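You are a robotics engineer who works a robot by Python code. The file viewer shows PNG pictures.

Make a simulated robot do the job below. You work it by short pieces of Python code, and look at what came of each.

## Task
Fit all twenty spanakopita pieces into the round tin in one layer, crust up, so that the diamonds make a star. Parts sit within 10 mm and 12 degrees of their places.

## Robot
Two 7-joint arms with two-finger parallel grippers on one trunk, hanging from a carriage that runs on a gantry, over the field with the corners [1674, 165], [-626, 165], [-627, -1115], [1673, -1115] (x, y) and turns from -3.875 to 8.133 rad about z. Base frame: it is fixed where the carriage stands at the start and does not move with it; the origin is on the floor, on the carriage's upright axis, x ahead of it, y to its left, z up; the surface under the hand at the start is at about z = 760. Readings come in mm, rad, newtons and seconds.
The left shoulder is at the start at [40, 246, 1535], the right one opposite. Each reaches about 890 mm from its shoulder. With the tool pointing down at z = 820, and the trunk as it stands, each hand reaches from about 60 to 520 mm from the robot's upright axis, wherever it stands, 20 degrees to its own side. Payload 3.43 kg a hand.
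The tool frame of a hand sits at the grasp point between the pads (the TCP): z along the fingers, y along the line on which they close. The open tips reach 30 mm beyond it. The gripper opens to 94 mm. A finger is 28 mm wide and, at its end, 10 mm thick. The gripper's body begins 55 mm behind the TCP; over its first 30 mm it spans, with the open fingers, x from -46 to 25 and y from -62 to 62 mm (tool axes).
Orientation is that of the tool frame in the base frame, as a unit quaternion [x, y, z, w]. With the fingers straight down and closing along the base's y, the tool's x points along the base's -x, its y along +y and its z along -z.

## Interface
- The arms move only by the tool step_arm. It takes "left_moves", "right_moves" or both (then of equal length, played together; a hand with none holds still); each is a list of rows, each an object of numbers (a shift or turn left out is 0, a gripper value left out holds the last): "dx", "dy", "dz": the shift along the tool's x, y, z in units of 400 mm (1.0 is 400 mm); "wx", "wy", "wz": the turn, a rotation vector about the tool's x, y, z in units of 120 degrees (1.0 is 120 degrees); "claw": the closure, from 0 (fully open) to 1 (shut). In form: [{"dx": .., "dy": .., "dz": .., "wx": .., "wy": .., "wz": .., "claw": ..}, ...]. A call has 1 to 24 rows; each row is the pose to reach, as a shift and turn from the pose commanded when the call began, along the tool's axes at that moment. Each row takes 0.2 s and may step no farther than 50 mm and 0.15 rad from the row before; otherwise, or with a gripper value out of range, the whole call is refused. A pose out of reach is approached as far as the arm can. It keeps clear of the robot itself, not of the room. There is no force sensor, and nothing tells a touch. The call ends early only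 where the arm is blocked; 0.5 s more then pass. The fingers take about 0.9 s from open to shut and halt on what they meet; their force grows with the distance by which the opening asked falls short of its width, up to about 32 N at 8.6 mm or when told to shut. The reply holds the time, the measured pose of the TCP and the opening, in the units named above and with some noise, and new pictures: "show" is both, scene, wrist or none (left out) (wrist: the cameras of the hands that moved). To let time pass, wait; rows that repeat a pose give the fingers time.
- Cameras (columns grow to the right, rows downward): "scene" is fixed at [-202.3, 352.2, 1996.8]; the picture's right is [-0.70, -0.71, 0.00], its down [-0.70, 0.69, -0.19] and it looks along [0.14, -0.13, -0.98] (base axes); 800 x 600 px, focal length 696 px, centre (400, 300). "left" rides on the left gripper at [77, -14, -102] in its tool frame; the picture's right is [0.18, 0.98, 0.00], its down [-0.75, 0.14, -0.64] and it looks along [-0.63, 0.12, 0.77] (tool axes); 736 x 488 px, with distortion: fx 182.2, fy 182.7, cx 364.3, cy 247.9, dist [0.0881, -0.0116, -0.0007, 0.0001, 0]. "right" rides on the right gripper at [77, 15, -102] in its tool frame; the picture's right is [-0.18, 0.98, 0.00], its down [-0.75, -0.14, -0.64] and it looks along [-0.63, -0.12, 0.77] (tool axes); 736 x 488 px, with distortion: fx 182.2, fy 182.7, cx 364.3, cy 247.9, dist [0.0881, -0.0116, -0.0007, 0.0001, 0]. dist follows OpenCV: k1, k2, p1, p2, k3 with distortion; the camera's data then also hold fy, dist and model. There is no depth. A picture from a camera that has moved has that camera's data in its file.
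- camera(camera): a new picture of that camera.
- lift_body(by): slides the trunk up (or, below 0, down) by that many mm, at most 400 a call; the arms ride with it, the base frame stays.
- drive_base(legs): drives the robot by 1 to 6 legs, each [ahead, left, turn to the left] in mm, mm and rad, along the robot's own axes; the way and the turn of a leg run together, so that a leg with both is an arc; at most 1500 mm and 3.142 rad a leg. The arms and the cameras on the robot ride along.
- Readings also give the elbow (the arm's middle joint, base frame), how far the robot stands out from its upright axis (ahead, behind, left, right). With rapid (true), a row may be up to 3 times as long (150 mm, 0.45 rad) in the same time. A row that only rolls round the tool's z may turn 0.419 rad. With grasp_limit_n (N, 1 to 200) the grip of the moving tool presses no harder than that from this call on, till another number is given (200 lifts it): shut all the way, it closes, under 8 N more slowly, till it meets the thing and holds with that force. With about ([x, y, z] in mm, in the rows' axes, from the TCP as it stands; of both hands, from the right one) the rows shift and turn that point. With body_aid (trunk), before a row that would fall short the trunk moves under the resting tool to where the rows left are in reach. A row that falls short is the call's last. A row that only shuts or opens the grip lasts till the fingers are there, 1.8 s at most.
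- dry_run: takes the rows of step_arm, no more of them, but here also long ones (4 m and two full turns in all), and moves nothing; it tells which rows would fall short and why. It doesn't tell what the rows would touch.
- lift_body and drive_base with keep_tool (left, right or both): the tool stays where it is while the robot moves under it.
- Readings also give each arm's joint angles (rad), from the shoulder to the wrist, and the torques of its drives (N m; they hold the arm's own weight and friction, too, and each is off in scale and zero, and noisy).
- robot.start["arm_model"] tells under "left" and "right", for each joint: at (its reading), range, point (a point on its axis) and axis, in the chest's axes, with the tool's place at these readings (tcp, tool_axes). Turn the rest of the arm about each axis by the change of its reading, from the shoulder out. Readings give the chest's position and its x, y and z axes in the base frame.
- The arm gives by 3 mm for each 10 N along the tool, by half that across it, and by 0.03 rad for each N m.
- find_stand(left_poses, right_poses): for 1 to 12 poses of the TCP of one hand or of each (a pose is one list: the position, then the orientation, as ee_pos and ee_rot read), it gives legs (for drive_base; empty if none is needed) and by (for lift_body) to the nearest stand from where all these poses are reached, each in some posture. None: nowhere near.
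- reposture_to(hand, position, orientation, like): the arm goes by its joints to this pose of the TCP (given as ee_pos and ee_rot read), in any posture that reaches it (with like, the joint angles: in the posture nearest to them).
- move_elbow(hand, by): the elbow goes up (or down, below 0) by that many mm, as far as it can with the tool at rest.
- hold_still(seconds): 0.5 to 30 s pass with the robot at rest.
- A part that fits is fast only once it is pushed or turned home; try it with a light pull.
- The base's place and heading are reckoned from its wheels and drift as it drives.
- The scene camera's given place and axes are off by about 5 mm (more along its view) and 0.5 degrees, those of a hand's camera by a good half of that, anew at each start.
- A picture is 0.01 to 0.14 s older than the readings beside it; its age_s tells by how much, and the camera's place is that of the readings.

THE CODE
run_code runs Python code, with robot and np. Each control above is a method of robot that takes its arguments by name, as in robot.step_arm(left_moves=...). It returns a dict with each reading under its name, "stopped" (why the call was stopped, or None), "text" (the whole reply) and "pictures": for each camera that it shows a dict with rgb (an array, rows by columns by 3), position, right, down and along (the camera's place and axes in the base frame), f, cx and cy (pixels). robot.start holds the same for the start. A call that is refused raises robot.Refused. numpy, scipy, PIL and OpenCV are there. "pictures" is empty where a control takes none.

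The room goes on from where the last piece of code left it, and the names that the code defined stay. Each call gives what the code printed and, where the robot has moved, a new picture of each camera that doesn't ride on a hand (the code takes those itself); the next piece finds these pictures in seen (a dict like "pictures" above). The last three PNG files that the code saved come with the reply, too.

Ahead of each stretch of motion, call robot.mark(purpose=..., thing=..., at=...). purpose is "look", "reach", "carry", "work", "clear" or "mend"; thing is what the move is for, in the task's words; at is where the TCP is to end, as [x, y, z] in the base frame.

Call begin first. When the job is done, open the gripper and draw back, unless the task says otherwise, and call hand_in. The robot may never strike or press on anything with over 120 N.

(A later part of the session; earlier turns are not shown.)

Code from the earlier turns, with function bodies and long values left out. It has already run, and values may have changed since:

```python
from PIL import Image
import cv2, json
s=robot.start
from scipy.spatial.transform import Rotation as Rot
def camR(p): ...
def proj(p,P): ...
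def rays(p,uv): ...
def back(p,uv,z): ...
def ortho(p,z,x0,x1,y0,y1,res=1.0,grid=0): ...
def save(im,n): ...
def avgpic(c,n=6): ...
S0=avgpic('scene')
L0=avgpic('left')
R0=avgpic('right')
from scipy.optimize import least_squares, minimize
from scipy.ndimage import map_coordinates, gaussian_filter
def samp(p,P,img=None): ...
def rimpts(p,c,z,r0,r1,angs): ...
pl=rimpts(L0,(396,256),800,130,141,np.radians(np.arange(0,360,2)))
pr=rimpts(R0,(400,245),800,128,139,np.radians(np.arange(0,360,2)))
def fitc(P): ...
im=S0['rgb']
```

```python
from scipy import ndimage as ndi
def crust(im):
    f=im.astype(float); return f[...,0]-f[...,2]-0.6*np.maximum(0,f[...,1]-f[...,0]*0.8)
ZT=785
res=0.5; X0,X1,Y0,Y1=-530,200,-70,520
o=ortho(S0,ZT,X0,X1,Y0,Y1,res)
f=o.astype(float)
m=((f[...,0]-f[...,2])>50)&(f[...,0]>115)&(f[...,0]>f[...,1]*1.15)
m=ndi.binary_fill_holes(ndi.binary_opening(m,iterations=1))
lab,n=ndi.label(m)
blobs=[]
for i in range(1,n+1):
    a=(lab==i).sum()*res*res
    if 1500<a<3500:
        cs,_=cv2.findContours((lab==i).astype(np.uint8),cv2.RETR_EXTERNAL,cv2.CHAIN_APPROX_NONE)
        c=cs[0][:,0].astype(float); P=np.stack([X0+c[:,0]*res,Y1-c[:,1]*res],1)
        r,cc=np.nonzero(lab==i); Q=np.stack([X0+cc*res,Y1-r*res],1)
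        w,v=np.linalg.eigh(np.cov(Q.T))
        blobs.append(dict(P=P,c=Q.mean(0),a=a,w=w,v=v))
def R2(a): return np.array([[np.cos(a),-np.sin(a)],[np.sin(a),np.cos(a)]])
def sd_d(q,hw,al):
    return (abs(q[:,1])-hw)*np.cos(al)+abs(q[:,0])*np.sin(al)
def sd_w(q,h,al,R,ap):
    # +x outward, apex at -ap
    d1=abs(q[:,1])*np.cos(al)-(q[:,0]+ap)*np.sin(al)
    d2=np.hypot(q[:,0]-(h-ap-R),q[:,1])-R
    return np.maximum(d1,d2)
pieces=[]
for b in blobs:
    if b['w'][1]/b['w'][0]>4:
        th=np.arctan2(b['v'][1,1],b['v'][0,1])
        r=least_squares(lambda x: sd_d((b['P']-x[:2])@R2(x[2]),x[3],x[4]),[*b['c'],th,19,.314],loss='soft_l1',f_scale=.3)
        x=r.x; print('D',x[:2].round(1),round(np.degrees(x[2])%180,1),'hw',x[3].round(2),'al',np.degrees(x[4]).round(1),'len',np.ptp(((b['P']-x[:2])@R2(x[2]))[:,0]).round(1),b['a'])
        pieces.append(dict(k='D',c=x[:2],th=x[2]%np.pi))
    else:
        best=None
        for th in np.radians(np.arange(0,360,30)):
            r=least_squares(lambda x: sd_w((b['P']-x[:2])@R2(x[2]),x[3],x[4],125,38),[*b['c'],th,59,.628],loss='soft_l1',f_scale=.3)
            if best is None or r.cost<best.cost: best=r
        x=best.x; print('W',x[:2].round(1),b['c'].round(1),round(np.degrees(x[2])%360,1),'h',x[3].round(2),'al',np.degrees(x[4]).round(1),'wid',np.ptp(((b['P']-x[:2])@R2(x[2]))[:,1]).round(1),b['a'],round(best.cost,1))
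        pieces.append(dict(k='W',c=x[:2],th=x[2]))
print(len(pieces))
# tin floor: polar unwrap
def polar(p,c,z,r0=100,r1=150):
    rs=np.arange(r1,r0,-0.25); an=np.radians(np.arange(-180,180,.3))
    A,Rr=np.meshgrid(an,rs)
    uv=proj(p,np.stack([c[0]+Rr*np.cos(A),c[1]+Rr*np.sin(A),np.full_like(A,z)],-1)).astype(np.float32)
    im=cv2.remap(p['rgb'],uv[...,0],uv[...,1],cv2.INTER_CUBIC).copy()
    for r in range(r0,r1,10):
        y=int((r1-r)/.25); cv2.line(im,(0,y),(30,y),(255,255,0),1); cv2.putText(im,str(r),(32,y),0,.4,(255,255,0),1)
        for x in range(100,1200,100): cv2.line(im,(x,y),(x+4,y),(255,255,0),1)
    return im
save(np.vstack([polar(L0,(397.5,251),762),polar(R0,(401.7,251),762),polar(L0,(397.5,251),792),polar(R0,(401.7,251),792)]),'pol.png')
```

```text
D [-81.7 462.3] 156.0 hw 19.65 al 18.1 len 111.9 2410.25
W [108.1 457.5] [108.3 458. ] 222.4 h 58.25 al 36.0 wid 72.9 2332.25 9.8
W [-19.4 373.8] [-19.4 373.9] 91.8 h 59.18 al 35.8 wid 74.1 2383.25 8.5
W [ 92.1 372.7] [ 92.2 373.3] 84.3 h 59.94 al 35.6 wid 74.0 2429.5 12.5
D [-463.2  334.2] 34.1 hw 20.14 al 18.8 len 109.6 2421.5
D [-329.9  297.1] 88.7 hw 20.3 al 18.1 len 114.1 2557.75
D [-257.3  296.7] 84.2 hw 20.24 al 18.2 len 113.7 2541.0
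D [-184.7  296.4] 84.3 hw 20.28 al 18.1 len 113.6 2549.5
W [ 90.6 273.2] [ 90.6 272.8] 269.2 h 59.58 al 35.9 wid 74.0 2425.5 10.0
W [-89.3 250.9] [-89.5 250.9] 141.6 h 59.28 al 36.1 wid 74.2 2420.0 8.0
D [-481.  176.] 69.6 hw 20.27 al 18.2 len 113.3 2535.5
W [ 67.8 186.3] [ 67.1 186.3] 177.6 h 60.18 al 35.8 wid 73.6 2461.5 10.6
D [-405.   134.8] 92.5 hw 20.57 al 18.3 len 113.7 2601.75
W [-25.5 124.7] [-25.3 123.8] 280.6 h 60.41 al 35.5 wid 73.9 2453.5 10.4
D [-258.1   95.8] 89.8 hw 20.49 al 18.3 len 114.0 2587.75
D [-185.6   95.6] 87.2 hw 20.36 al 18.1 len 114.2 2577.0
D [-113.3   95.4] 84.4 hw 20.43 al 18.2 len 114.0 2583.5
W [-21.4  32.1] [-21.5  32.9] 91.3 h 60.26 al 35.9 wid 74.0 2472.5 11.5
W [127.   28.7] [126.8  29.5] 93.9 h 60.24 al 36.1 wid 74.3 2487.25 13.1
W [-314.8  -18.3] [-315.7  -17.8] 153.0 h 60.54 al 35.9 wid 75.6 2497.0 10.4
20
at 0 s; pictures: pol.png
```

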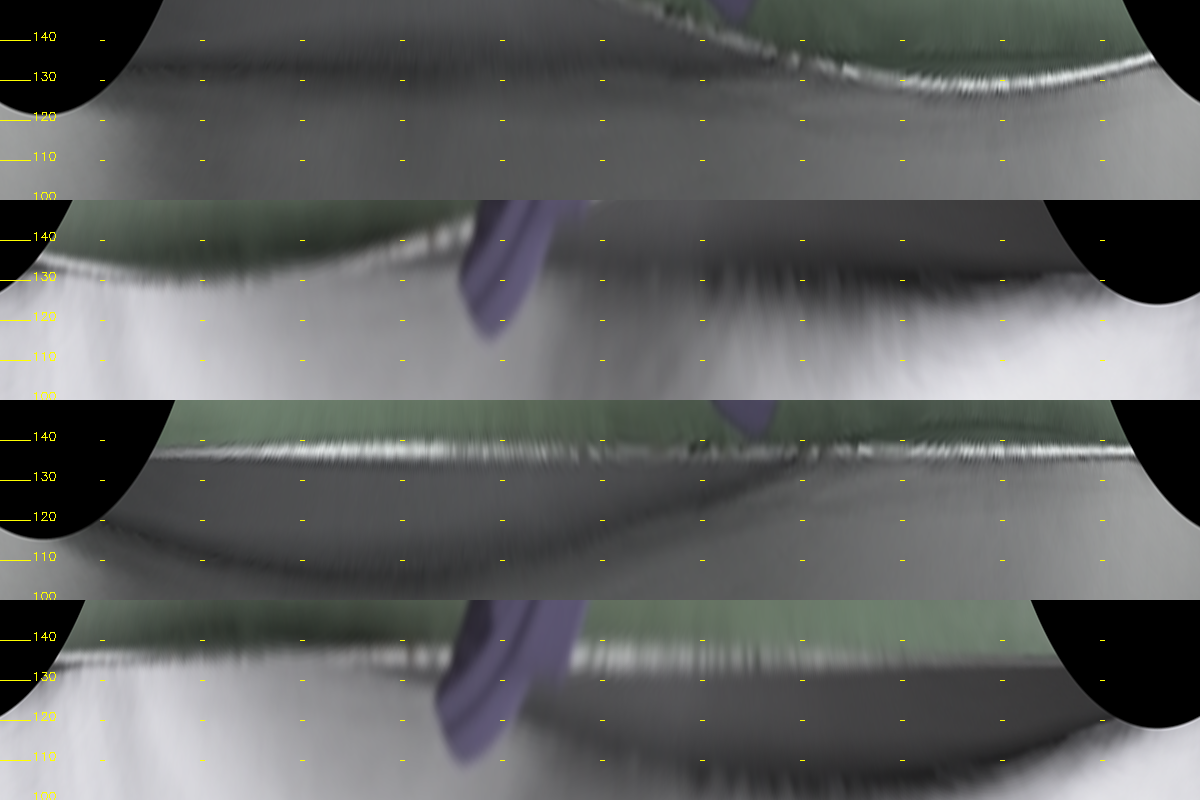

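```python
def tri(obs):
    A=np.zeros((3,3)); b=np.zeros(3)
    for p,uv in obs:
        d=rays(p,np.array(uv,float)); d/=np.linalg.norm(d); M=np.eye(3)-np.outer(d,d); A+=M; b+=M@p['position']
    X=np.linalg.solve(A,b); return X.round(1),[(proj(p,X)-uv).round(1) for p,uv in obs]
print('sill corner',tri([(L0,(80+1098/4,1057/4)),(R0,(1293/2,482/2))]))
print('table corner near wall',tri([(L0,(80+1112/4,938/4)),(R0,(1200/2,428/2))]), back(R0,np.array([600,214.]),760))
print('table corner',tri([(L0,(199/2,388/2)),(R0,(677/2,499/2))]))
print('shelf corner',tri([(L0,(105/2,437/2)),(R0,(672/2,545/2))]))
def yz(p,x,y0,y1,z0,z1,res=0.5):
    Y,Z=np.meshgrid(np.arange(y0,y1,res),np.arange(z1,z0,-res))
    uv=proj(p,np.stack([np.full_like(Y,x),Y,Z],-1)).astype(np.float32)
    return cv2.remap(p['rgb'],uv[...,0],uv[...,1],cv2.INTER_CUBIC)
save(cv2.resize(R0['rgb'][0:300,500:736],None,fx=4,fy=4,interpolation=cv2.INTER_CUBIC),'z1.png')
save(cv2.resize(L0['rgb'][170:320,220:520],None,fx=5,fy=5,interpolation=cv2.INTER_CUBIC),'z2.png')
for z in [900,950,1000,1030]:
    print(z,back(S0,np.array([[90,423.],[790,1190]])/2,z).round(0).tolist(),back(L0,np.array([[812,0.],[712,525]])/2,z).round(0).tolist())
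```

```text
sill corner (array([628.6, 519.9, 854.8]), [array([ 0.5, -2.9]), array([0.9, 4.2])])
table corner near wall (array([616. , 522.1, 760.7]), [array([-0.2,  1. ]), array([ 0. , -1.4])]) [620.32853582 524.84648421 760.        ]
table corner (array([611.8, -59.1, 762.7]), [array([ 0.1, -0.2]), array([0. , 0.2])])
shelf corner (array([618.3, -57.2, 847. ]), [array([ 1.3, -2.8]), array([0.1, 2.4])])
900 [[465.0, 517.0, 900.0], [-363.0, 520.0, 900.0]] [[247.0, 511.0, 900.0], [588.0, 518.0, 900.0]]
950 [[435.0, 509.0, 950.0], [-356.0, 513.0, 950.0]] [[257.0, 507.0, 950.0], [539.0, 512.0, 950.0]]
1000 [[404.0, 502.0, 1000.0], [-349.0, 505.0, 1000.0]] [[268.0, 502.0, 1000.0], [490.0, 506.0, 1000.0]]
1030 [[386.0, 497.0, 1030.0], [-344.0, 500.0, 1030.0]] [[274.0, 499.0, 1030.0], [461.0, 503.0, 1030.0]]
at 0 s; pictures: z1.png, z2.png
```

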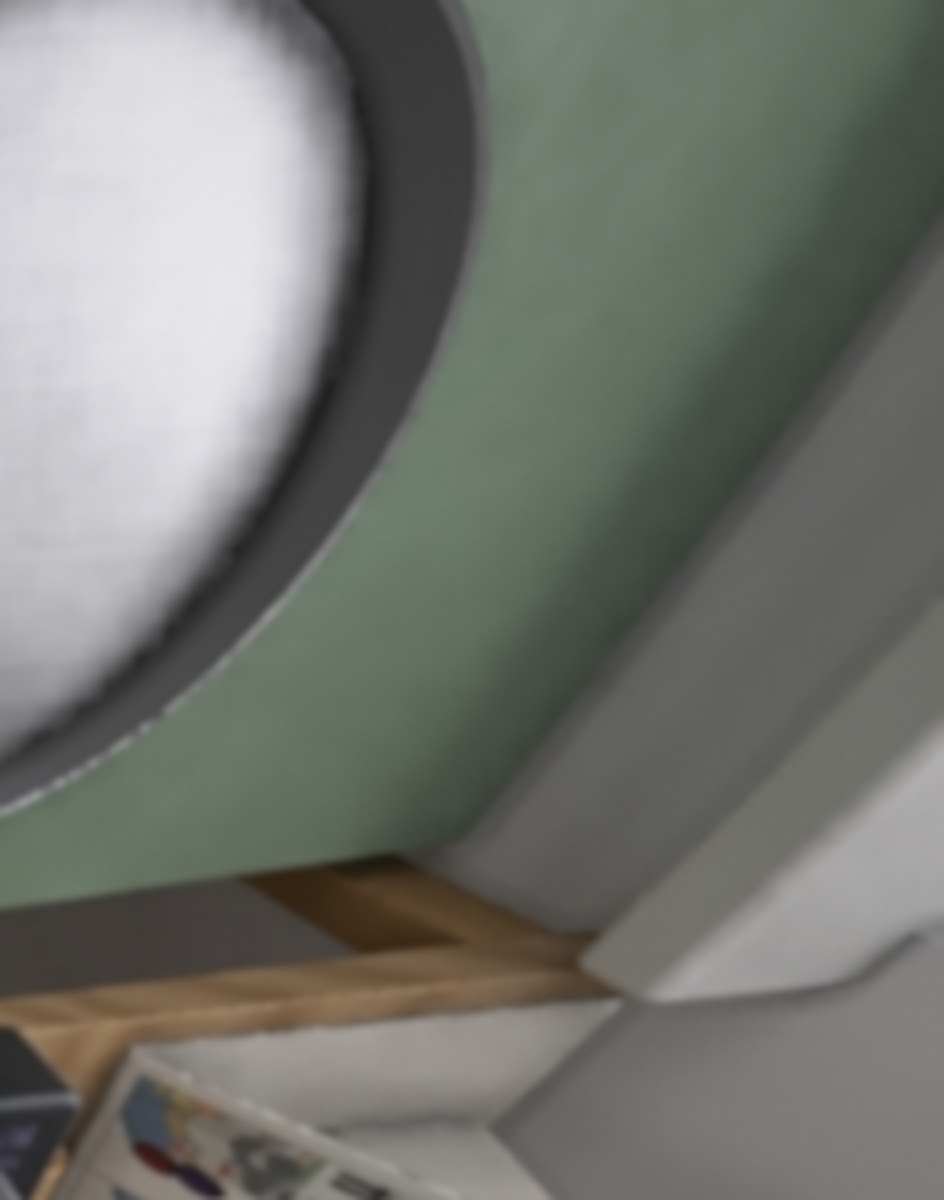

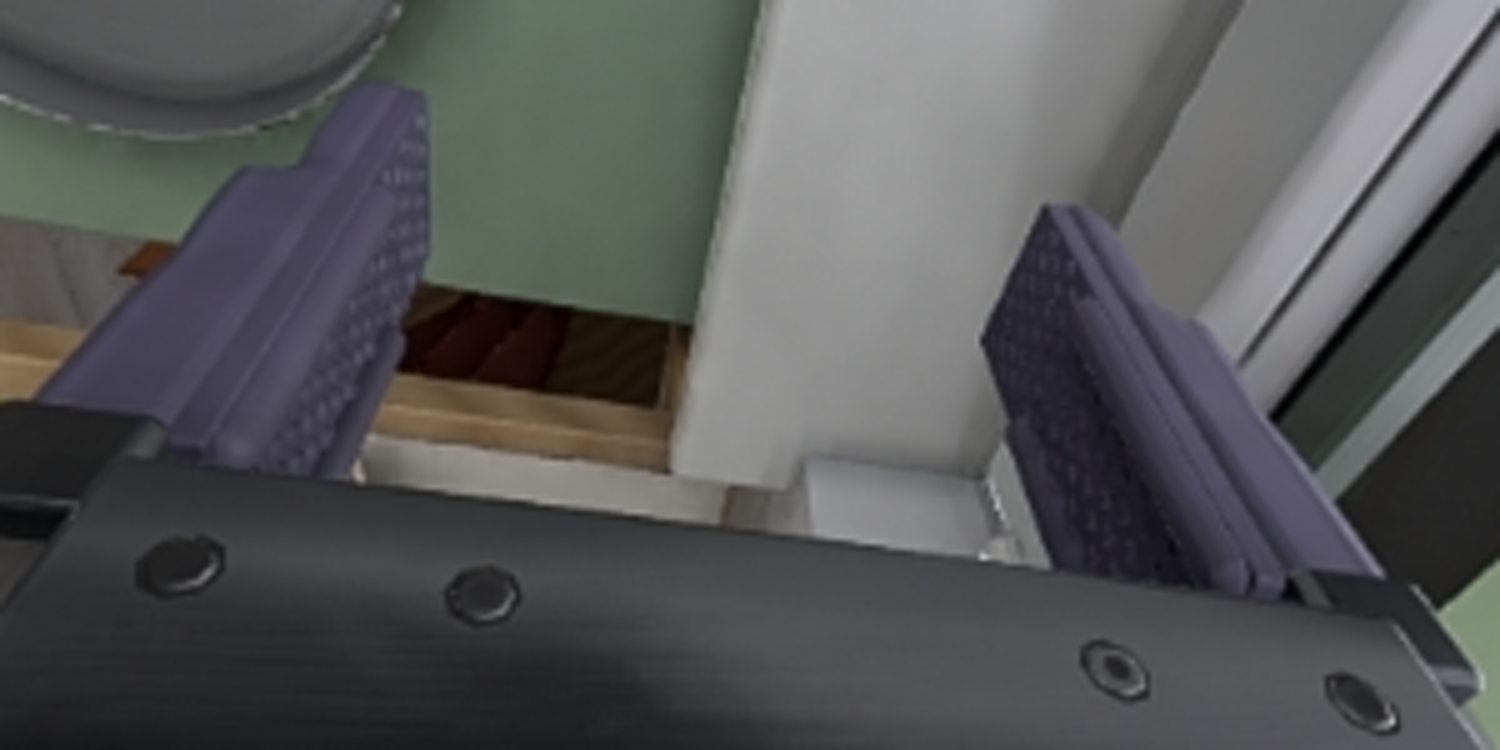

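```python
AM=robot.start['arm_model']
def rotm(ax,a):
    ax=np.asarray(ax,float); ax=ax/np.linalg.norm(ax); K=np.array([[0,-ax[2],ax[1]],[ax[2],0,-ax[0]],[-ax[1],ax[0],0]])
    return np.eye(3)+np.sin(a)*K+(1-np.cos(a))*K@K
def fk(q,h='left'):
    m=AM[h]; R=np.eye(3); t=np.zeros(3); pts=[]; axs=[]
    for i in range(7):
        p=np.array(m['point'][i]); a=np.array(m['axis'][i])
        pts.append(R@p+t); axs.append(R@a)
        Ri=rotm(a,q[i]-m['at'][i]); t=R@(p-Ri@p)+t; R=R@Ri
    return R@np.array(m['tcp'])+t, R@np.array(m['tool_axes']).T, np.array(pts), np.array(axs)
def Rdown(yaw):
    # yaw: direction of the tool's +x (camera side) in the base frame
    x=np.array([np.cos(yaw),np.sin(yaw),0]); z=np.array([0,0,-1.]); return np.stack([x,np.cross(z,x),z],1)
def ikpos(P,q0,h='left',n=60):
    # tool down, yaw free; joints pulled to a mid posture
    rg=np.array(AM[h]['range']); q=np.array(q0,float); qm=np.array([0.5,0.5,0,1.3,0,-1.0,0]); w=np.array([.5,.6,.4,.2,1,.4,0])
    for it in range(n):
        p,R,pts,ax=fk(q,h)
        e=np.r_[(P-p)/300,np.cross(R[:,2],[0,0,-1.])[:2]]
        J=np.vstack([np.cross(ax,p-pts).T/300,ax.T[:2]]); J[:,6]=0
        Jp=J.T@np.linalg.inv(J@J.T+1e-4*np.eye(5))
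        dq=Jp@e+(np.eye(7)-Jp@J)@(0.5*w*(qm-q))*(it<n-8)
        q=np.clip(q+dq*min(1,.3/max(1e-9,abs(dq).max())),rg[:,0]+.03,rg[:,1]-.03)
    p,R,pts,ax=fk(q,h)
    return q,np.linalg.norm(P-p)+300*np.linalg.norm(R[:2,2]),pts,R
TC=np.array([399.5,251.])
tests=[(-481,176,810),(-463,334,810),(-481,176,900),(-463,334,900),(-315,-18,810),(-21,32,810),(-21,32,900),(127,29,810),(127,29,900),(-82,462,810),(108,457,900),(505,251,900),(480,330,900),(400,355,900),(400,145,810),(-113,95,900)]
def evalstand(x,y,hd,zc,verbose=False):
    Rb=rotm([0,0,1],hd); out=[]
    for P in tests:
        Pc=Rb.T@(np.array(P)-[x,y,zc])
        q,e,pts,R=ikpos(Pc,[0.5,0.5,0,1.3,0,-1.0,0],n=30)
        rg=np.array(AM['left']['range']); mg=np.minimum(q-rg[:,0],rg[:,1]-q)[:6]
        out.append((e,mg.min()))
        if verbose: print(P,q.round(2),round(e,1),'elbow',pts[3].round(0),'yaw0',np.degrees(np.arctan2(*(Rb@R)[1::-1,0])).round(0))
    out=np.array(out); return out[:,0].max(),out[:,1].min()
import time; t0=time.time()
for hd in [30,50,70,90]:
  for zc in [1250,1330,1400]:
    for sx,sy in [(0,0),(0,80),(20,-60)]:
        o=R2(np.radians(hd))@[40,246]
        print(hd,zc,(sx,sy),(np.array([sx,sy])-o).round(0),np.round(evalstand(sx-o[0],sy-o[1],np.radians(hd),zc),2))
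print(time.time()-t0)
# finger tip shape in the tool frame
Lt=dict(L0); Rt=Rot.from_quat(robot.start['left_ee_rot']).as_matrix(); pt=np.array(robot.start['left_ee_pos'])
for uv,yy in [((425,95),-47),((430,270),-47),((1045,205),47),((983,343),47)]:
    d=rays(L0,np.array([220+uv[0]/5,170+uv[1]/5]))@Rt; o=(L0['position']-pt)@Rt
    print((o+d*(yy-o[1])/d[1]).round(1))
```

```text
30 1250 (0, 0) [  88. -233.] [2.5543e+02 3.0000e-02]
30 1250 (0, 80) [  88. -153.] [2.1064e+02 3.0000e-02]
30 1250 (20, -60) [ 108. -293.] [2.2109e+02 3.0000e-02]
30 1330 (0, 0) [  88. -233.] [2.7e+02 3.0e-02]
30 1330 (0, 80) [  88. -153.] [1.2962e+02 3.0000e-02]
30 1330 (20, -60) [ 108. -293.] [1.5516e+02 3.0000e-02]
30 1400 (0, 0) [  88. -233.] [3.3409e+02 3.0000e-02]
30 1400 (0, 80) [  88. -153.] [2.7551e+02 3.0000e-02]
30 1400 (20, -60) [ 108. -293.] [3.1075e+02 3.0000e-02]
50 1250 (0, 0) [ 163. -189.] [4.3966e+02 3.0000e-02]
50 1250 (0, 80) [ 163. -109.] [1.647e+02 3.000e-02]
50 1250 (20, -60) [ 183. -249.] [2.4491e+02 3.0000e-02]
50 1330 (0, 0) [ 163. -189.] [2.5125e+02 3.0000e-02]
50 1330 (0, 80) [ 163. -109.] [2.8928e+02 3.0000e-02]
50 1330 (20, -60) [ 183. -249.] [1.1415e+02 3.0000e-02]
50 1400 (0, 0) [ 163. -189.] [1.8187e+02 3.0000e-02]
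50 1400 (0, 80) [ 163. -109.] [3.4865e+02 3.0000e-02]
50 1400 (20, -60) [ 183. -249.] [2.7433e+02 3.0000e-02]
70 1250 (0, 0) [ 217. -122.] [2.0868e+02 3.0000e-02]
70 1250 (0, 80) [217. -42.] [2.1951e+02 3.0000e-02]
70 1250 (20, -60) [ 237. -182.] [2.4856e+02 3.0000e-02]
70 1330 (0, 0) [ 217. -122.] [1.6199e+02 3.0000e-02]
70 1330 (0, 80) [217. -42.] [3.8948e+02 3.0000e-02]
70 1330 (20, -60) [ 237. -182.] [7.303e+01 3.000e-02]
70 1400 (0, 0) [ 217. -122.] [1.2942e+02 3.0000e-02]
70 1400 (0, 80) [217. -42.] [3.2324e+02 3.0000e-02]
70 1400 (20, -60) [ 237. -182.] [7.e+01 3.e-02]
90 1250 (0, 0) [246. -40.] [2.1294e+02 3.0000e-02]
90 1250 (0, 80) [246.  40.] [2.2613e+02 3.0000e-02]
90 1250 (20, -60) [ 266. -100.] [2.0281e+02 3.0000e-02]
90 1330 (0, 0) [246. -40.] [1.1303e+02 3.0000e-02]
90 1330 (0, 80) [246.  40.] [3.5818e+02 3.0000e-02]
90 1330 (20, -60) [ 266. -100.] [1.2291e+02 3.0000e-02]
90 1400 (0, 0) [246. -40.] [1.1509e+02 3.0000e-02]
90 1400 (0, 80) [246.  40.] [2.9134e+02 3.0000e-02]
90 1400 (20, -60) [ 266. -100.] [1.2975e+02 3.0000e-02]
8.614707469940186
[ 16.5 -47.   29.8]
[-13.9 -47.   29.5]
[19.5 47.  23.2]
[-6.3 47.  22.2]
at 0 s; pictures: none, as the robot has not moved
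```

```python
RG=np.array(AM['left']['range'])
QM=np.array([0.5,0.5,0,1.3,0,-1.0,0])
def ikpos(P,q0=None,h='left',n=None):
    best=None
    w=np.array([.5,.6,.4,.2,1,.4])
    for s in ([QM,[0.3,1.0,1.0,1.3,0,-1.2,0],[0.5,0.2,-1.0,1.3,0,-1.2,0]] if q0 is None else [q0]):
        def f(x):
            p,R,pts,ax=fk(np.r_[x,0],h)
            return np.r_[(p-P),300*(R[:,2]-[0,0,-1]),1.5*w*(x-QM[:6])]
        r=least_squares(f,np.array(s[:6],float),bounds=(RG[:6,0]+.03,RG[:6,1]-.03),max_nfev=40)
        if best is None or r.cost<best.cost: best=r
        if np.linalg.norm(r.fun[:6])<1: break
    q=np.r_[best.x,0]; p,R,pts,ax=fk(q,h)
    return q,np.linalg.norm(best.fun[:6]),pts,R
def evalstand(x,y,hd,zc,verbose=False):
    Rb=rotm([0,0,1],hd); out=[]
    for P in tests:
        Pc=Rb.T@(np.array(P)-[x,y,zc])
        q,e,pts,R=ikpos(Pc)
        mg=np.minimum(q-RG[:,0],RG[:,1]-q)[:6]
        out.append((e,mg.min()))
        if verbose: print(P,q.round(2),round(e,1),'elbow',pts[3].round(0),'yaw0',np.degrees(np.arctan2(*(Rb@R)[1::-1,0])).round(0))
    out=np.array(out); return out[:,0].max(),out[:,1].min()
np.set_printoptions(suppress=True,linewidth=160)
print(evalstand(237,-182,np.radians(70),1350,True))
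print(evalstand(163,-189,np.radians(50),1350,True))
```

```text
(-481, 176, 810) [ 0.06  0.53  1.46  0.92  0.04 -1.45  0.  ] 0.0 elbow [  60.  444. -276.] yaw0 -23.0
(-463, 334, 810) [ 0.44  0.89  1.02  0.18 -0.   -1.13  0.  ] 10.3 elbow [ 138.  526. -167.] yaw0 -39.0
(-481, 176, 900) [ 0.06  0.53  1.59  1.17 -0.52 -1.72  0.  ] 0.0 elbow [  57.  445. -276.] yaw0 -49.0
(-463, 334, 900) [ 0.33  0.74  1.1   0.74  0.03 -1.53  0.  ] 0.0 elbow [ 128.  494. -216.] yaw0 -38.0
(-315, -18, 810) [ 0.03 -0.16  1.78  1.79  0.07 -1.63  0.  ] 0.0 elbow [  44.  221. -339.] yaw0 -4.0
(-21, 32, 810) [-0.9   0.47  0.17  2.2  -1.   -1.06  0.  ] 0.1 elbow [-176.  406. -209.] yaw0 -179.0
(-21, 32, 900) [-0.89  0.2  -0.12  2.48  1.32 -1.6   0.  ] 0.3 elbow [-199.  309. -234.] yaw0 -47.0
(127, 29, 810) [-0.69  0.36 -0.4   2.19 -0.01 -1.42  0.  ] 0.0 elbow [-144.  354. -266.] yaw0 -141.0
(127, 29, 900) [-0.72  0.4  -0.42  2.46  0.06 -1.65  0.  ] 0.0 elbow [-147.  368. -257.] yaw0 -139.0
(-82, 462, 810) [ 0.39  0.22  0.5   1.05 -0.02 -1.5   0.  ] 0.1 elbow [ 189.  336. -292.] yaw0 -80.0
(108, 457, 900) [ 0.41  0.07  0.16  1.35  0.02 -1.76  0.  ] 0.0 elbow [ 202.  276. -298.] yaw0 -99.0
(505, 251, 900) [ 0.49 -0.34 -0.56  1.08 -0.02 -1.67  0.  ] 0.0 elbow [ 211.  116. -264.] yaw0 -148.0
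(480, 330, 900) [ 0.63 -0.32 -0.41  0.9  -0.03 -1.6   0.  ] 0.0 elbow [ 250.  127. -239.] yaw0 -141.0
(400, 355, 900) [ 0.51 -0.2  -0.34  1.16 -0.01 -1.7   0.  ] 0.0 elbow [ 226.  169. -274.] yaw0 -133.0
(400, 145, 810) [ 0.09 -0.08 -0.72  1.49 -0.02 -1.61  0.  ] 0.0 elbow [  93.  199. -333.] yaw0 -153.0
(-113, 95, 900) [-0.45 -0.37  0.77  2.34  0.34 -1.78  0.  ] 0.0 elbow [ -80.  144. -301.] yaw0 -43.0
(np.float64(10.32783721047783), np.float64(0.030000000000000082))
(-481, 176, 810) [-0.19  0.36  2.    1.12 -0.49 -1.51  0.  ] 0.2 elbow [ -30.  392. -299.] yaw0 -45.0
(-463, 334, 810) [-0.04  0.61  1.66  0.79  0.04 -1.4   0.  ] 0.0 elbow [  26.  466. -259.] yaw0 -34.0
(-481, 176, 900) [-0.14  0.35  1.92  1.41  0.07 -1.78  0.  ] 0.0 elbow [ -13.  389. -304.] yaw0 -17.0
(-463, 334, 900) [-0.06  0.59  1.76  1.07 -0.48 -1.68  0.  ] 0.2 elbow [  19.  461. -263.] yaw0 -58.0
(-315, -18, 810) [-1.12 -0.15  1.1   1.76 -1.12 -0.54  0.  ] 0.0 elbow [-259.  224. -160.] yaw0 -132.0
(-21, 32, 810) [-1.05  0.9  -0.26  2.27 -0.28 -1.    0.  ] 0.0 elbow [-134.  505. -135.] yaw0 164.0
(-21, 32, 900) [-1.01 -0.18  0.58  2.48 -1.44 -1.17  0.  ] 15.1 elbow [-232.  202. -200.] yaw0 175.0
(127, 29, 810) [-0.69  0.45 -0.48  2.2  -0.02 -1.4   0.  ] 0.0 elbow [-136.  379. -259.] yaw0 -168.0
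(127, 29, 900) [-0.72  0.49 -0.49  2.47  0.05 -1.63  0.  ] 0.0 elbow [-140.  393. -249.] yaw0 -166.0
(-82, 462, 810) [ 0.15  0.18  0.86  1.35  0.02 -1.58  0.  ] 0.0 elbow [ 110.  329. -323.] yaw0 -79.0
(108, 457, 900) [ 0.22  0.12  0.44  1.58  0.04 -1.83  0.  ] 0.0 elbow [ 140.  298. -321.] yaw0 -102.0
(505, 251, 900) [ 0.5  -0.21 -0.35  1.15 -0.01 -1.7   0.  ] 0.0 elbow [ 225.  166. -274.] yaw0 -154.0
(480, 330, 900) [ 0.59 -0.15 -0.22  1.05 -0.01 -1.66  0.  ] 0.0 elbow [ 252.  188. -260.] yaw0 -146.0
(400, 355, 900) [ 0.44 -0.06 -0.13  1.3   0.01 -1.75  0.  ] 0.0 elbow [ 212.  221. -293.] yaw0 -138.0
(400, 145, 810) [ 0.08 -0.05 -0.52  1.52 -0.01 -1.61  0.  ] 0.0 elbow [  95.  215. -334.] yaw0 -161.0
(-113, 95, 900) [ 0.73 -0.37  2.54  2.42 -1.22 -1.74  0.  ] 0.2 elbow [ 234.  140. -258.] yaw0 -59.0
(np.float64(15.148726500427275), np.float64(0.030000000000000027))
at 0 s; pictures: none, as the robot has not moved
```

```python
testsD=[(-481,176,810),(-450,345,810),(-450,345,880),(-258,75,880),(-113,115,810),(-113,115,880),(-70,455,810),(488,251,810),(470,305,810),(470,305,880),(400,340,880),(400,160,880),(0,300,890)]
tests=testsD
for hd in [50,60,70]:
  for zc in [1290,1340]:
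    for sx,sy in [(0,-20),(0,-70),(30,-40)]:
        o=R2(np.radians(hd))@[40,246]
        print(hd,zc,(sx,sy),(np.array([sx,sy])-o).round(0),np.round(evalstand(sx-o[0],sy-o[1],np.radians(hd),zc),2))
print('window',back(L0,np.array([[1130,0],[900,420],[1230,0],[920,465]])/2,900).round(0))
print('trunk corner',[back(S0,np.array([470.,182]),z).round(0) for z in (1100,1200,1300,1400)])
```

```text
50 1290 (0, -20) [ 163. -209.] [0.14 0.03]
50 1290 (0, -70) [ 163. -259.] [0.18 0.03]
50 1290 (30, -40) [ 193. -229.] [0.13 0.03]
50 1340 (0, -20) [ 163. -209.] [0.17 0.03]
50 1340 (0, -70) [ 163. -259.] [0.11 0.03]
50 1340 (30, -40) [ 193. -229.] [0.11 0.03]
60 1290 (0, -20) [ 193. -178.] [9.96 0.03]
60 1290 (0, -70) [ 193. -228.] [10.06  0.03]
60 1290 (30, -40) [ 223. -198.] [0.39 0.03]
60 1340 (0, -20) [ 193. -178.] [0.12 0.03]
60 1340 (0, -70) [ 193. -228.] [0.16 0.03]
60 1340 (30, -40) [ 223. -198.] [0.09 0.03]
70 1290 (0, -20) [ 217. -142.] [9.96 0.03]
70 1290 (0, -70) [ 217. -192.] [0.4  0.03]
70 1290 (30, -40) [ 247. -162.] [10.6   0.03]
70 1340 (0, -20) [ 217. -142.] [0.23 0.03]
70 1340 (0, -70) [ 217. -192.] [0.09 0.03]
70 1340 (30, -40) [ 247. -162.] [0.1  0.03]
window [[225. 652. 900.]
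 [433. 657. 900.]
 [219. 696. 900.]
 [474. 698. 900.]]
trunk corner [array([ -28.,   48., 1100.]), array([ -47.,   82., 1200.]), array([ -67.,  116., 1300.]), array([ -86.,  150., 1400.])]
at 0 s; pictures: none, as the robot has not moved
```

```python
hd=np.radians(58); o=R2(hd)@[40,246]; st=np.array([15,-75])-o
print(st); print(evalstand(st[0],st[1],hd,1330,True))
def pose_of(r,h='left'): return np.array(r[h+'_ee_pos'],float),Rot.from_quat(r[h+'_ee_rot']).as_matrix()
def mkrows(p0,R0_,poses,claws=None):
    rows=[]
    for i,(p,R) in enumerate(poses):
        d=R0_.T@(np.asarray(p)-p0)/400; w=Rot.from_matrix(R0_.T@R).as_rotvec()/np.radians(120)
        row=dict(dx=float(d[0]),dy=float(d[1]),dz=float(d[2]),wx=float(w[0]),wy=float(w[1]),wz=float(w[2]))
        if claws is not None and claws[i] is not None: row['claw']=float(claws[i])
        rows.append(row)
    return rows
pR,RR=pose_of(robot.start,'right')
goal=np.array([230,-330,1120.])
N=11
ps=[(pR+(goal-pR)*s,RR) for s in np.linspace(0,1,N+1)[1:]]
rowsR=mkrows(pR,RR,ps)
print(robot.dry_run(right_moves=rowsR)['text'])
print(robot.find_stand(left_poses=[[-450,345,810,*Rot.from_matrix(Rdown(np.radians(-146))).as_quat()],[488,251,810,0,1,0,0]])['text'])
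```

```text
[ 202.42306109 -239.28206285]
(-481, 176, 810) [-0.05  0.52  1.67  0.99  0.05 -1.51  0.  ] 0.0 elbow [  24.  443. -277.] yaw0 -24.0
(-450, 345, 810) [ 0.26  0.97  1.26  0.18 -0.   -1.16  0.  ] 4.6 elbow [  93.  542. -159.] yaw0 -42.0
(-450, 345, 880) [ 0.19  0.79  1.31  0.71  0.04 -1.52  0.  ] 0.0 elbow [  89.  509. -210.] yaw0 -40.0
(-258, 75, 880) [-0.02 -0.22  1.59  2.09  0.07 -1.87  0.  ] 0.0 elbow [  34.  203. -337.] yaw0 -27.0
(-113, 115, 810) [ 0.25 -0.37  1.79  2.01 -1.44 -1.74  0.  ] 0.7 elbow [ 114.  152. -318.] yaw0 -102.0
(-113, 115, 880) [ 0.56 -0.37  2.02  2.24 -1.31 -1.93  0.  ] 0.0 elbow [ 200.  149. -284.] yaw0 -80.0
(-70, 455, 810) [ 0.35  0.29  0.66  1.1   0.01 -1.55  0.  ] 0.0 elbow [ 173.  362. -291.] yaw0 -80.0
(488, 251, 810) [ 0.57 -0.22 -0.34  0.86 -0.03 -1.46  0.  ] 0.0 elbow [ 241.  160. -261.] yaw0 -147.0
(470, 305, 810) [ 0.68 -0.2  -0.25  0.71 -0.03 -1.4   0.  ] 0.0 elbow [ 270.  172. -239.] yaw0 -142.0
(470, 305, 880) [ 0.63 -0.19 -0.25  0.98 -0.02 -1.63  0.  ] 0.0 elbow [ 259.  175. -250.] yaw0 -141.0
(400, 340, 880) [ 0.54 -0.1  -0.16  1.14 -0.01 -1.69  0.  ] 0.0 elbow [ 240.  208. -272.] yaw0 -133.0
(400, 160, 880) [ 0.17 -0.08 -0.46  1.65  0.02 -1.84  0.  ] 0.0 elbow [ 125.  205. -327.] yaw0 -148.0
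(0, 300, 890) [-0.03  0.01  0.57  1.93  0.06 -1.91  0.  ] 0.0 elbow [  56.  265. -339.] yaw0 -86.0
(np.float64(4.601915777475683), np.float64(0.030000000000000027))
right hand would fall short: row 8, 9, 10, 11 (row 8: the arm would meet the robot's body; short by 37.0 mm and 0.0 rad; another posture of the arm reaches the last pose; with body_aid the robot looks for a place from which the rows are in reach)
legs: []
by: -300.0
at 0 s; pictures: scene
```

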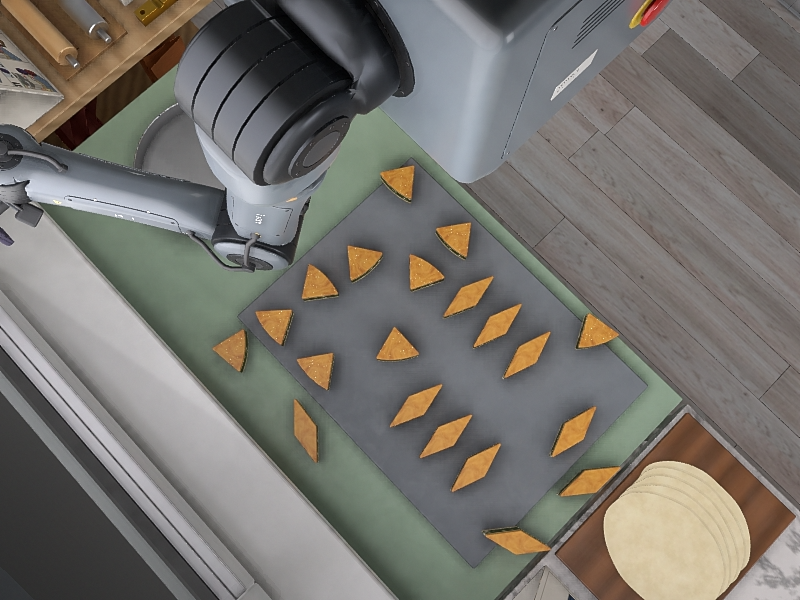

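```python
for goal,yaw in [((260,-450,1080),0),((260,-450,1080),-60),((300,-400,1080),0),((200,-480,1060),-60),((330,-350,1080),-40),((250,-400,1040),-40)]:
    goal=np.array(goal,float); N=int(np.ceil(np.linalg.norm(goal-pR)/45))
    ps=[(pR+(goal-pR)*s,rotm([0,0,1],np.radians(yaw)*s)@RR) for s in np.linspace(0,1,N+1)[1:]]
    r=robot.dry_run(right_moves=mkrows(pR,RR,ps))
    print(goal,yaw,r['text'],[k for k in r])
```

```text
[ 260. -450. 1080.] 0 right hand would fall short: row 8, 9, 10, 11, 12 (row 8: the arm would meet the robot's body; short by 43.0 mm and 0.0 rad; another posture of the arm reaches the last pose; with body_aid the robot looks for a place from which the rows are in reach) ['stopped', 'text', 'right hand would fall short', 'pictures']
[ 260. -450. 1080.] -60 every row is in reach ['stopped', 'text', 'every row is in reach', 'pictures']
[ 300. -400. 1080.] 0 right hand would fall short: row 7, 8, 9, 10, 11 (row 7: the arm would meet the robot's body; short by 13.0 mm and 0.0 rad; another posture of the arm reaches the last pose; with body_aid the robot looks for a place from which the rows are in reach) ['stopped', 'text', 'right hand would fall short', 'pictures']
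[ 200. -480. 1060.] -60 right hand would fall short: row 13 (row 13: the arm would meet the robot's body; short by 20.0 mm and 0.035 rad; another posture of the arm reaches the last pose; with body_aid the robot looks for a place from which the rows are in reach) ['stopped', 'text', 'right hand would fall short', 'pictures']
[ 330. -350. 1080.] -40 every row is in reach ['stopped', 'text', 'every row is in reach', 'pictures']
[ 250. -400. 1040.] -40 every row is in reach ['stopped', 'text', 'every row is in reach', 'pictures']
at 0 s; pictures: scene
```

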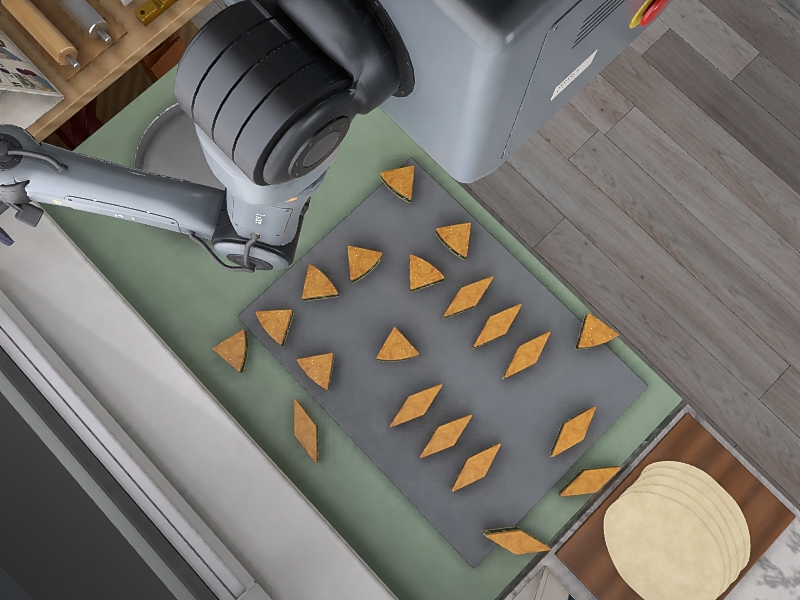

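```python
pL,RL=pose_of(robot.start,'left')
parkR=(np.array([260,-450,1080.]),rotm([0,0,1],np.radians(-60))@RR)
def wrap(a): return (a+np.pi)%(2*np.pi)-np.pi
def u2(a): return np.array([np.cos(a),np.sin(a)])
def virt(sh,hd,zc,keys,verbose=False):
    # keys: (x,y,z,rel) with rel = yaw relative to the direction to the shoulder
    st=np.array(sh)-R2(hd)@[40,246]; Rb=rotm([0,0,1],hd)
    ps=[(pL,RL)]
    pts=[]
    for (x,y,z,yaw) in keys:
        y0=np.arctan2(sh[1]-y,sh[0]-x); rel=wrap(yaw-y0)
        P=Rb.T@(np.array([x,y,z])-[st[0],st[1],zc])+[0,0,1534.4]
        pts.append((P,rel))
    prev=(pL,-0.63)
    for P,rel in pts:
        n=max(1,int(np.ceil(np.linalg.norm(P-prev[0])/200)),int(np.ceil(abs(rel-prev[1])/1.2)))
        for s in np.linspace(0,1,n+1)[1:]:
            Q=prev[0]+(P-prev[0])*s; y0=np.arctan2(246-Q[1],40-Q[0])
            ps.append((Q,Rdown(y0+prev[1]+(rel-prev[1])*s)))
        prev=(P,rel)
    try:
        r=robot.dry_run(left_moves=mkrows(pL,RL,ps),right_moves=mkrows(pR,RR,[parkR]*len(ps)))
        return r['text'][:170]+f' /{len(ps)}'
    except robot.Refused as e: return 'REF '+str(e)
Ds=[p for p in pieces if p['k']=='D']; Ws=[p for p in pieces if p['k']=='W']
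def testD(sh,hd,zc):
    print('stand',sh,np.degrees(hd),zc)
    for d in Ds:
        for sg in (0,np.pi):
            yaw=d['th']+sg; P=d['c']-22*u2(yaw)
            t=virt(sh,hd,zc,[(0,330,880,np.arctan2(sh[1]-330,sh[0])+.9*np.sign(wrap(yaw-np.arctan2(sh[1]-P[1],sh[0]-P[0])))),(*P,870,yaw),(*P,805,yaw)])
            if not t.startswith('every'): print(' pick',d['c'].round(),np.degrees(yaw).round(),t)
    for k in range(10):
        ph=np.radians(18+36*k); P=TC+89*u2(ph); yaw=ph+np.pi
        t=virt(sh,hd,zc,[(*P,860,yaw),(*P,805,yaw)])
        if not t.startswith('every'): print(' place',np.degrees(ph).round(),t)
t0=time.time()
testD((0,-50),np.radians(58),1340)
print(time.time()-t0)
```

```text
stand (0, -50) 58.00000000000001 1340
 pick [-82. 462.] 336.0 left hand would fall short: row 2, 3, 4, 5 (row 2: the arm would meet the robot's body; short by 21.0 mm and 0.541 rad; another posture of the arm reaches the last pose;  /5
 pick [-463.  334.] 34.0 left hand would fall short: row 2, 3, 4, 5, 6, 7 (row 2: the arm would meet the robot's body; short by 21.0 mm and 0.541 rad; another posture of the arm reaches the last  /7
 pick [-330.  297.] 89.0 left hand would fall short: row 2, 3, 4, 5 (row 2: the arm would meet the robot's body; short by 21.0 mm and 0.541 rad; another posture of the arm reaches the last pose;  /6
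 pick [-257.  297.] 84.0 left hand would fall short: row 2, 3, 4, 5 (row 2: the arm would meet the robot's body; short by 21.0 mm and 0.541 rad; another posture of the arm reaches the last pose;  /6
 pick [-185.  296.] 84.0 left hand would fall short: row 2, 3, 4, 5 (row 2: the arm would meet the robot's body; short by 21.0 mm and 0.541 rad; another posture of the arm reaches the last pose;  /6
 pick [-481.  176.] 70.0 left hand would fall short: row 2, 3, 4, 5, 6 (row 2: the arm would meet the robot's body; short by 21.0 mm and 0.541 rad; another posture of the arm reaches the last pos /7
 pick [-405.  135.] 93.0 left hand would fall short: row 2, 3, 4, 5, 6, 7 (row 2: the arm would meet the robot's body; short by 21.0 mm and 0.541 rad; another posture of the arm reaches the last  /7
 pick [-258.   96.] 90.0 left hand would fall short: row 2, 3, 4, 5, 6 (row 2: the arm would meet the robot's body; short by 21.0 mm and 0.541 rad; another posture of the arm reaches the last pos /6
 pick [-186.   96.] 87.0 left hand would fall short: row 2, 3, 4, 5, 6 (row 2: the arm would meet the robot's body; short by 21.0 mm and 0.541 rad; another posture of the arm reaches the last pos /6
 pick [-113.   95.] 84.0 left hand would fall short: row 2, 3, 4, 5, 6 (row 2: the arm would meet the robot's body; short by 21.0 mm and 0.541 rad; another posture of the arm reaches the last pos /6
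 place 54.0 left hand would fall short: row 2, 3, 4, 5 (row 2: the arm would meet the robot's body; short by 10.0 mm and 0.0 rad; another posture of the arm reaches the last pose; wi /5
 place 90.0 left hand would fall short: row 2, 3, 4, 5 (row 2: the arm would meet the robot's body; short by 72.0 mm and 0.07 rad; another posture of the arm reaches the last pose; w /5
 place 126.0 left hand would fall short: row 2, 3, 4 (row 2: the arm would meet the robot's body; short by 154.0 mm and 0.454 rad; another posture of the arm reaches the last pose; wi /4
 place 162.0 left hand would fall short: row 2, 3, 4, 5 (row 2: the arm would meet the robot's body; short by 95.0 mm and 0.471 rad; another posture of the arm reaches the last pose;  /5
 place 198.0 left hand would fall short: row 2, 3, 4, 5 (row 2: the arm would meet the robot's body; short by 105.0 mm and 0.698 rad; the last pose is in reach with the trunk moved by /5
 place 234.0 left hand would fall short: row 4 (row 4: the arm would meet the robot's body; short by 99.0 mm and 3.63 rad; the last pose is in reach with the trunk moved by -300.0 mm; /5
 place 306.0 left hand would fall short: row 4, 5 (row 4: the arm would meet the robot's body; short by 11.0 mm and 0.035 rad; another posture of the arm reaches the last pose; with b /5
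28.46972393989563
at 0 s; pictures: scene
```

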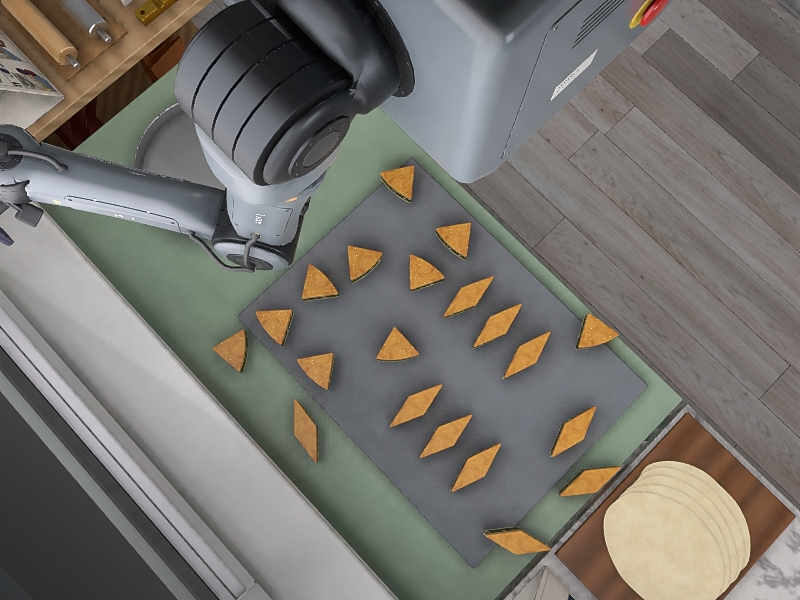

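```python
def probe(r,drop,az,rels):
    P=np.array([40+r*np.cos(az),246+r*np.sin(az),1534.4-drop]); y0=az+np.pi
    ps=[(pL,RL),(P,Rdown(y0-0.7))]+[(P,Rdown(y0+a)) for a in rels]
    t=robot.dry_run(left_moves=mkrows(pL,RL,ps),right_moves=mkrows(pR,RR,[parkR]*len(ps)))['text']
    q,e,_,_=ikpos(P-[0,0,1534.4])
    return q.round(2),t[:150]
rels=np.arange(-0.4,3.3,0.3)
print(rels.round(1))
for r in [330,430,500,560]:
    for drop in [450,500,560,620]:
        if np.hypot(r,drop-190)<690: print(r,drop,*probe(r,drop,np.radians(20),rels))
```

```text
[-0.4 -0.1  0.2  0.5  0.8  1.1  1.4  1.7  2.   2.3  2.6  2.9  3.2]
330 450 [-0.16 -0.03  0.31  2.04  0.07 -1.88  0.  ] left hand would fall short: row 3, 4, 5, 6, 7, 8, 9, 10, 11, 12, 13, 14 (row 3: the arm would meet the robot's body; short by 0.0 mm and 0.157 rad; an
330 500 [-0.18 -0.05  0.32  1.92  0.05 -1.74  0.  ] every row is in reach
330 560 [-0.17 -0.06  0.34  1.75  0.02 -1.57  0.  ] every row is in reach
330 620 [-0.15 -0.03  0.35  1.56 -0.13 -1.4   0.  ] every row is in reach
430 450 [ 0.12  0.05  0.33  1.73  0.05 -1.86  0.  ] left hand would fall short: row 4, 5, 6, 7, 8, 9, 10, 11, 12, 13, 14 (row 4: the arm would meet the robot's body; short by 0.0 mm and 0.314 rad; anoth
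430 500 [ 0.1   0.04  0.34  1.61  0.03 -1.72  0.  ] every row is in reach
430 560 [ 0.11  0.04  0.35  1.44  0.01 -1.56  0.  ] every row is in reach
430 620 [ 0.14  0.06  0.34  1.23 -0.03 -1.38  0.  ] every row is in reach
500 450 [ 0.31  0.12  0.32  1.46  0.03 -1.79  0.  ] left hand would fall short: row 5, 6, 7, 8, 9, 10, 11, 12, 13, 14 (row 5: the arm would meet the robot's body; short by 0.0 mm and 0.349 rad; another 
500 500 [ 0.31  0.11  0.33  1.34  0.01 -1.66  0.  ] every row is in reach
500 560 [ 0.32  0.12  0.33  1.15 -0.01 -1.49  0.  ] every row is in reach
500 620 [ 0.38  0.14  0.32  0.88 -0.04 -1.29  0.  ] every row is in reach
560 450 [ 0.5   0.17  0.3   1.18  0.01 -1.7   0.  ] every row is in reach
560 500 [ 0.51  0.17  0.3   1.03 -0.   -1.56  0.  ] every row is in reach
560 560 [ 0.55  0.19  0.29  0.78 -0.02 -1.36  0.  ] every row is in reach
at 0 s; pictures: scene
```

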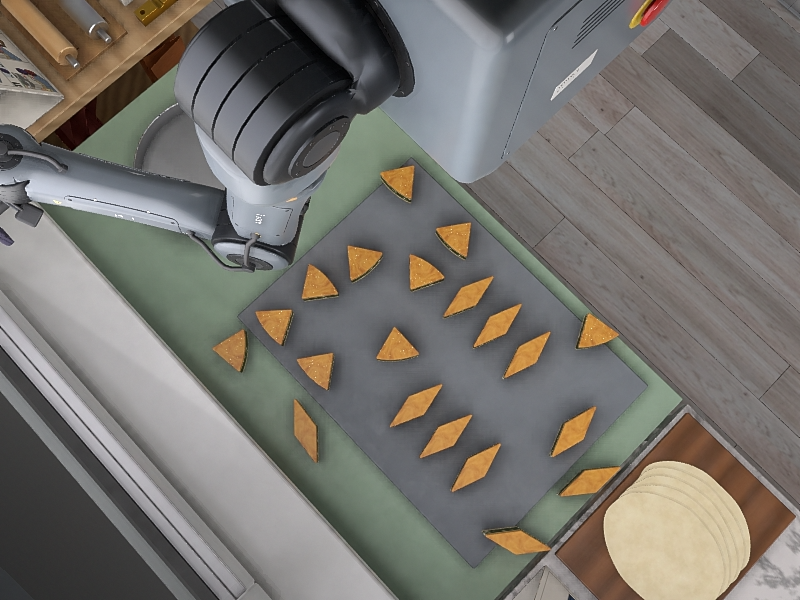

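```python
def virt(sh,hd,zc,keys):
    st=np.array(sh)-R2(hd)@[40,246]; Rb=rotm([0,0,1],hd)
    P1=np.array([40+430*np.cos(.3),246+430*np.sin(.3),1534.4-520])
    ps=[(pL,RL),(P1,Rdown(.3+np.pi-.7))]
    prev=(430,.3,P1[2],-.7)
    for (x,y,z,yaw) in keys:
        az=np.arctan2(y-sh[1],x-sh[0]); rel=wrap(yaw-az-np.pi) if yaw is not None else prev[3]
        cur=(np.hypot(x-sh[0],y-sh[1]),wrap(az-hd),z-zc+1534.4,rel)
        n=max(1,int(np.ceil(abs(cur[1]-prev[1])/.5)),int(np.ceil(abs(rel-prev[3])/1.3)))
        for s in np.linspace(0,1,n+1)[1:]:
            r,a,zz,re=np.array(prev)+(np.array(cur)-prev)*s
            ps.append((np.array([40+r*np.cos(a),246+r*np.sin(a),zz]),Rdown(a+np.pi+re)))
        prev=cur
    try:
        r=robot.dry_run(left_moves=mkrows(pL,RL,ps),right_moves=mkrows(pR,RR,[parkR]*len(ps)))
        return r['text'].replace('left hand would fall short','')[:130]+f' /{len(ps)}'
    except robot.Refused as e: return 'REF '+str(e)
def near(L,xy): return min(L,key=lambda p:np.linalg.norm(p['c']-xy))
def testD(sh,hd,zc,dl,phs):
    print('stand',sh,np.degrees(hd).round(),zc)
    for xy in dl:
        d=near(Ds,xy)
        for sg in (0,np.pi):
            yaw=d['th']+sg; P=d['c']-22*u2(yaw)
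            t=virt(sh,hd,zc,[(*P,860,yaw),(*P,805,yaw)])
            if not t.startswith('every'): print(' pick',d['c'].round(),np.degrees(yaw).round(),t)
    for ph in np.radians(phs):
        P=TC+89*u2(ph); yaw=ph+np.pi
        t=virt(sh,hd,zc,[(*P,860,yaw),(*P,805,yaw)])
        if not t.startswith('every'): print(' place',np.degrees(ph).round(),t)
for hd in (52,65):
    testD((-40,-70),np.radians(hd),1365,[(-481,176),(-450,345),(-405,135),(-330,297),(-257,297),(-82,462),(-258,96)],[126,162,198,234,270,306,342])
```

```text
stand (-40, -70) 52.0 1365
 pick [-481.  176.] 70.0 : row 5 (row 5: joint 5, 7 at its end (1 is at the shoulder); short by 7.0 mm and 0.14 rad; another posture of the arm reaches the /6
 pick [-405.  135.] 93.0 : row 5 (row 5: joint 5, 7 at its end (1 is at the shoulder); short by 7.0 mm and 0.175 rad; another posture of the arm reaches th /6
 pick [-258.   96.] 90.0 : row 5, 6 (row 5: the arm would meet the robot's body; short by 43.0 mm and 1.466 rad; another posture of the arm reaches the las /6
stand (-40, -70) 65.0 1365
 pick [-481.  176.] 70.0 : row 5 (row 5: joint 5, 7 at its end (1 is at the shoulder); short by 6.0 mm and 0.157 rad; another posture of the arm reaches th /6
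 pick [-405.  135.] 93.0 : row 5 (row 5: joint 5, 7 at its end (1 is at the shoulder); short by 7.0 mm and 0.157 rad; another posture of the arm reaches th /6
 pick [-258.   96.] 90.0 : row 5, 6 (row 5: the arm would meet the robot's body; short by 34.0 mm and 1.396 rad; another posture of the arm reaches the las /6
 place 126.0 : row 5 (row 5: the arm would meet the robot's body; short by 52.0 mm and 0.0 rad; another posture of the arm reaches the last pos /5
 place 162.0 : row 6 (row 6: the arm would meet the robot's body; short by 46.0 mm and 0.0 rad; another posture of the arm reaches the last pos /6
 place 198.0 : row 6 (row 6: the arm would meet the robot's body; short by 37.0 mm and 0.0 rad; the last pose is in reach with the trunk moved  /6
 place 234.0 : row 5 (row 5: the arm would meet the robot's body; short by 51.0 mm and 0.0 rad; the last pose is in reach with the trunk moved  /5
 place 270.0 : row 4, 5 (row 4: the arm would meet the robot's body; short by 29.0 mm and 0.14 rad; the last pose is in reach with the trunk mo /5
 place 306.0 : row 4 (row 4: the arm would meet the robot's body; short by 84.0 mm and 0.279 rad; another posture of the arm reaches the last p /5
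 place 342.0 : row 4, 5 (row 4: the arm would meet the robot's body; short by 74.0 mm and 0.14 rad; the last pose is in reach with the trunk mo /5
at 0 s; pictures: scene
```

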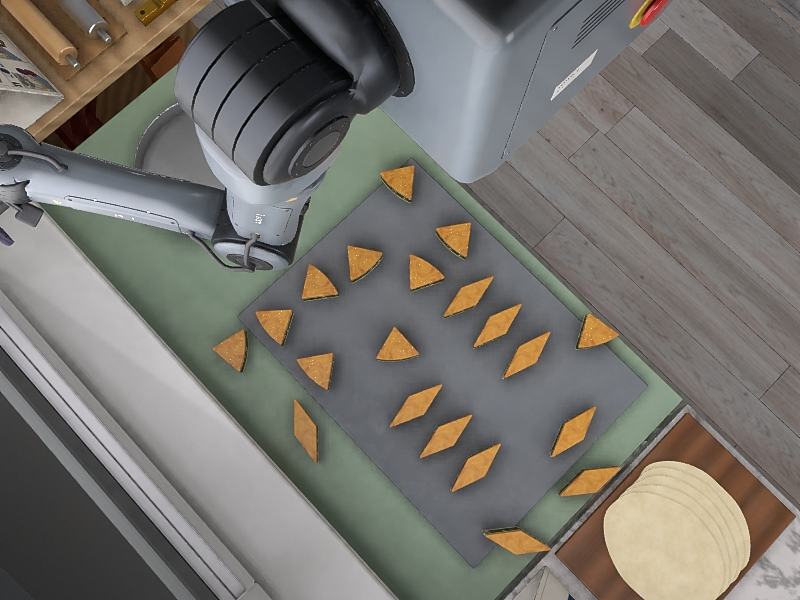

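```python
def testW(sh,hd,zc):
    for d in Ws:
        for sg in (np.pi/2,-np.pi/2):
            yaw=d['th']+sg; P=d['c']-8*u2(d['th'])
            t=virt(sh,hd,zc,[(*P,860,yaw),(*P,810,yaw)])
            if not t.startswith('every'): print(' wpick',d['c'].round(),np.degrees(wrap(yaw)).round(),t)
    for ph in np.radians([0,36,72,108,288]):
      for sg in (np.pi/2,-np.pi/2):
        P=TC+102*u2(ph); yaw=ph+sg
        t=virt(sh,hd,zc,[(*P,860,yaw),(*P,815,yaw)])
        if not t.startswith('every'): print(' wplace',np.degrees(ph).round(),np.degrees(wrap(yaw)).round(),t)
for hd in (65,):
    testD((130,-140),np.radians(hd),1365,[(-185,296),(-113,95),(-186,96),(-258,96)],[342,18,54,90])
    testW((130,-140),np.radians(hd),1365)
```

```text
stand (130, -140) 65.0 1365
 pick [-113.   95.] 84.0 : row 5, 6 (row 5: joint 5, 7 at its end (1 is at the shoulder); short by 6.0 mm and 0.209 rad; another posture of the arm reaches /6
 pick [-186.   96.] 87.0 : row 5, 6 (row 5: joint 5, 7 at its end (1 is at the shoulder); short by 6.0 mm and 0.192 rad; another posture of the arm reaches /6
 pick [-258.   96.] 90.0 : row 5 (row 5: joint 5, 7 at its end (1 is at the shoulder); short by 3.0 mm and 0.07 rad; another posture of the arm reaches the /6
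 wpick [108. 458.] -48.0 : row 5 (row 5: the arm is stretched; short by 4.0 mm and 0.0 rad; the last pose is in reach with the trunk moved by -150.0 mm; wi /5
 wpick [108. 458.] 132.0 : row 5 (row 5: the arm is stretched; short by 3.0 mm and 0.0 rad; the last pose is in reach with the trunk moved by -150.0 mm; wi /5
 wpick [-21.  32.] -179.0 : row 4, 5 (row 4: the arm would meet the robot's body; short by 6.0 mm and 0.017 rad; another posture of the arm reaches the last /5
 wpick [-21.  32.] 1.0 : row 5 (row 5: the arm would meet the robot's body; short by 17.0 mm and 0.0 rad; another posture of the arm reaches the last pos /5
 wpick [127.  29.] -176.0 : row 4 (row 4: the arm would meet the robot's body; short by 20.0 mm and 0.0 rad; another posture of the arm reaches the last pos /4
 wpick [127.  29.] 4.0 : row 5 (row 5: the arm would meet the robot's body; short by 17.0 mm and 0.0 rad; another posture of the arm reaches the last pos /5
at 0 s; pictures: scene
```

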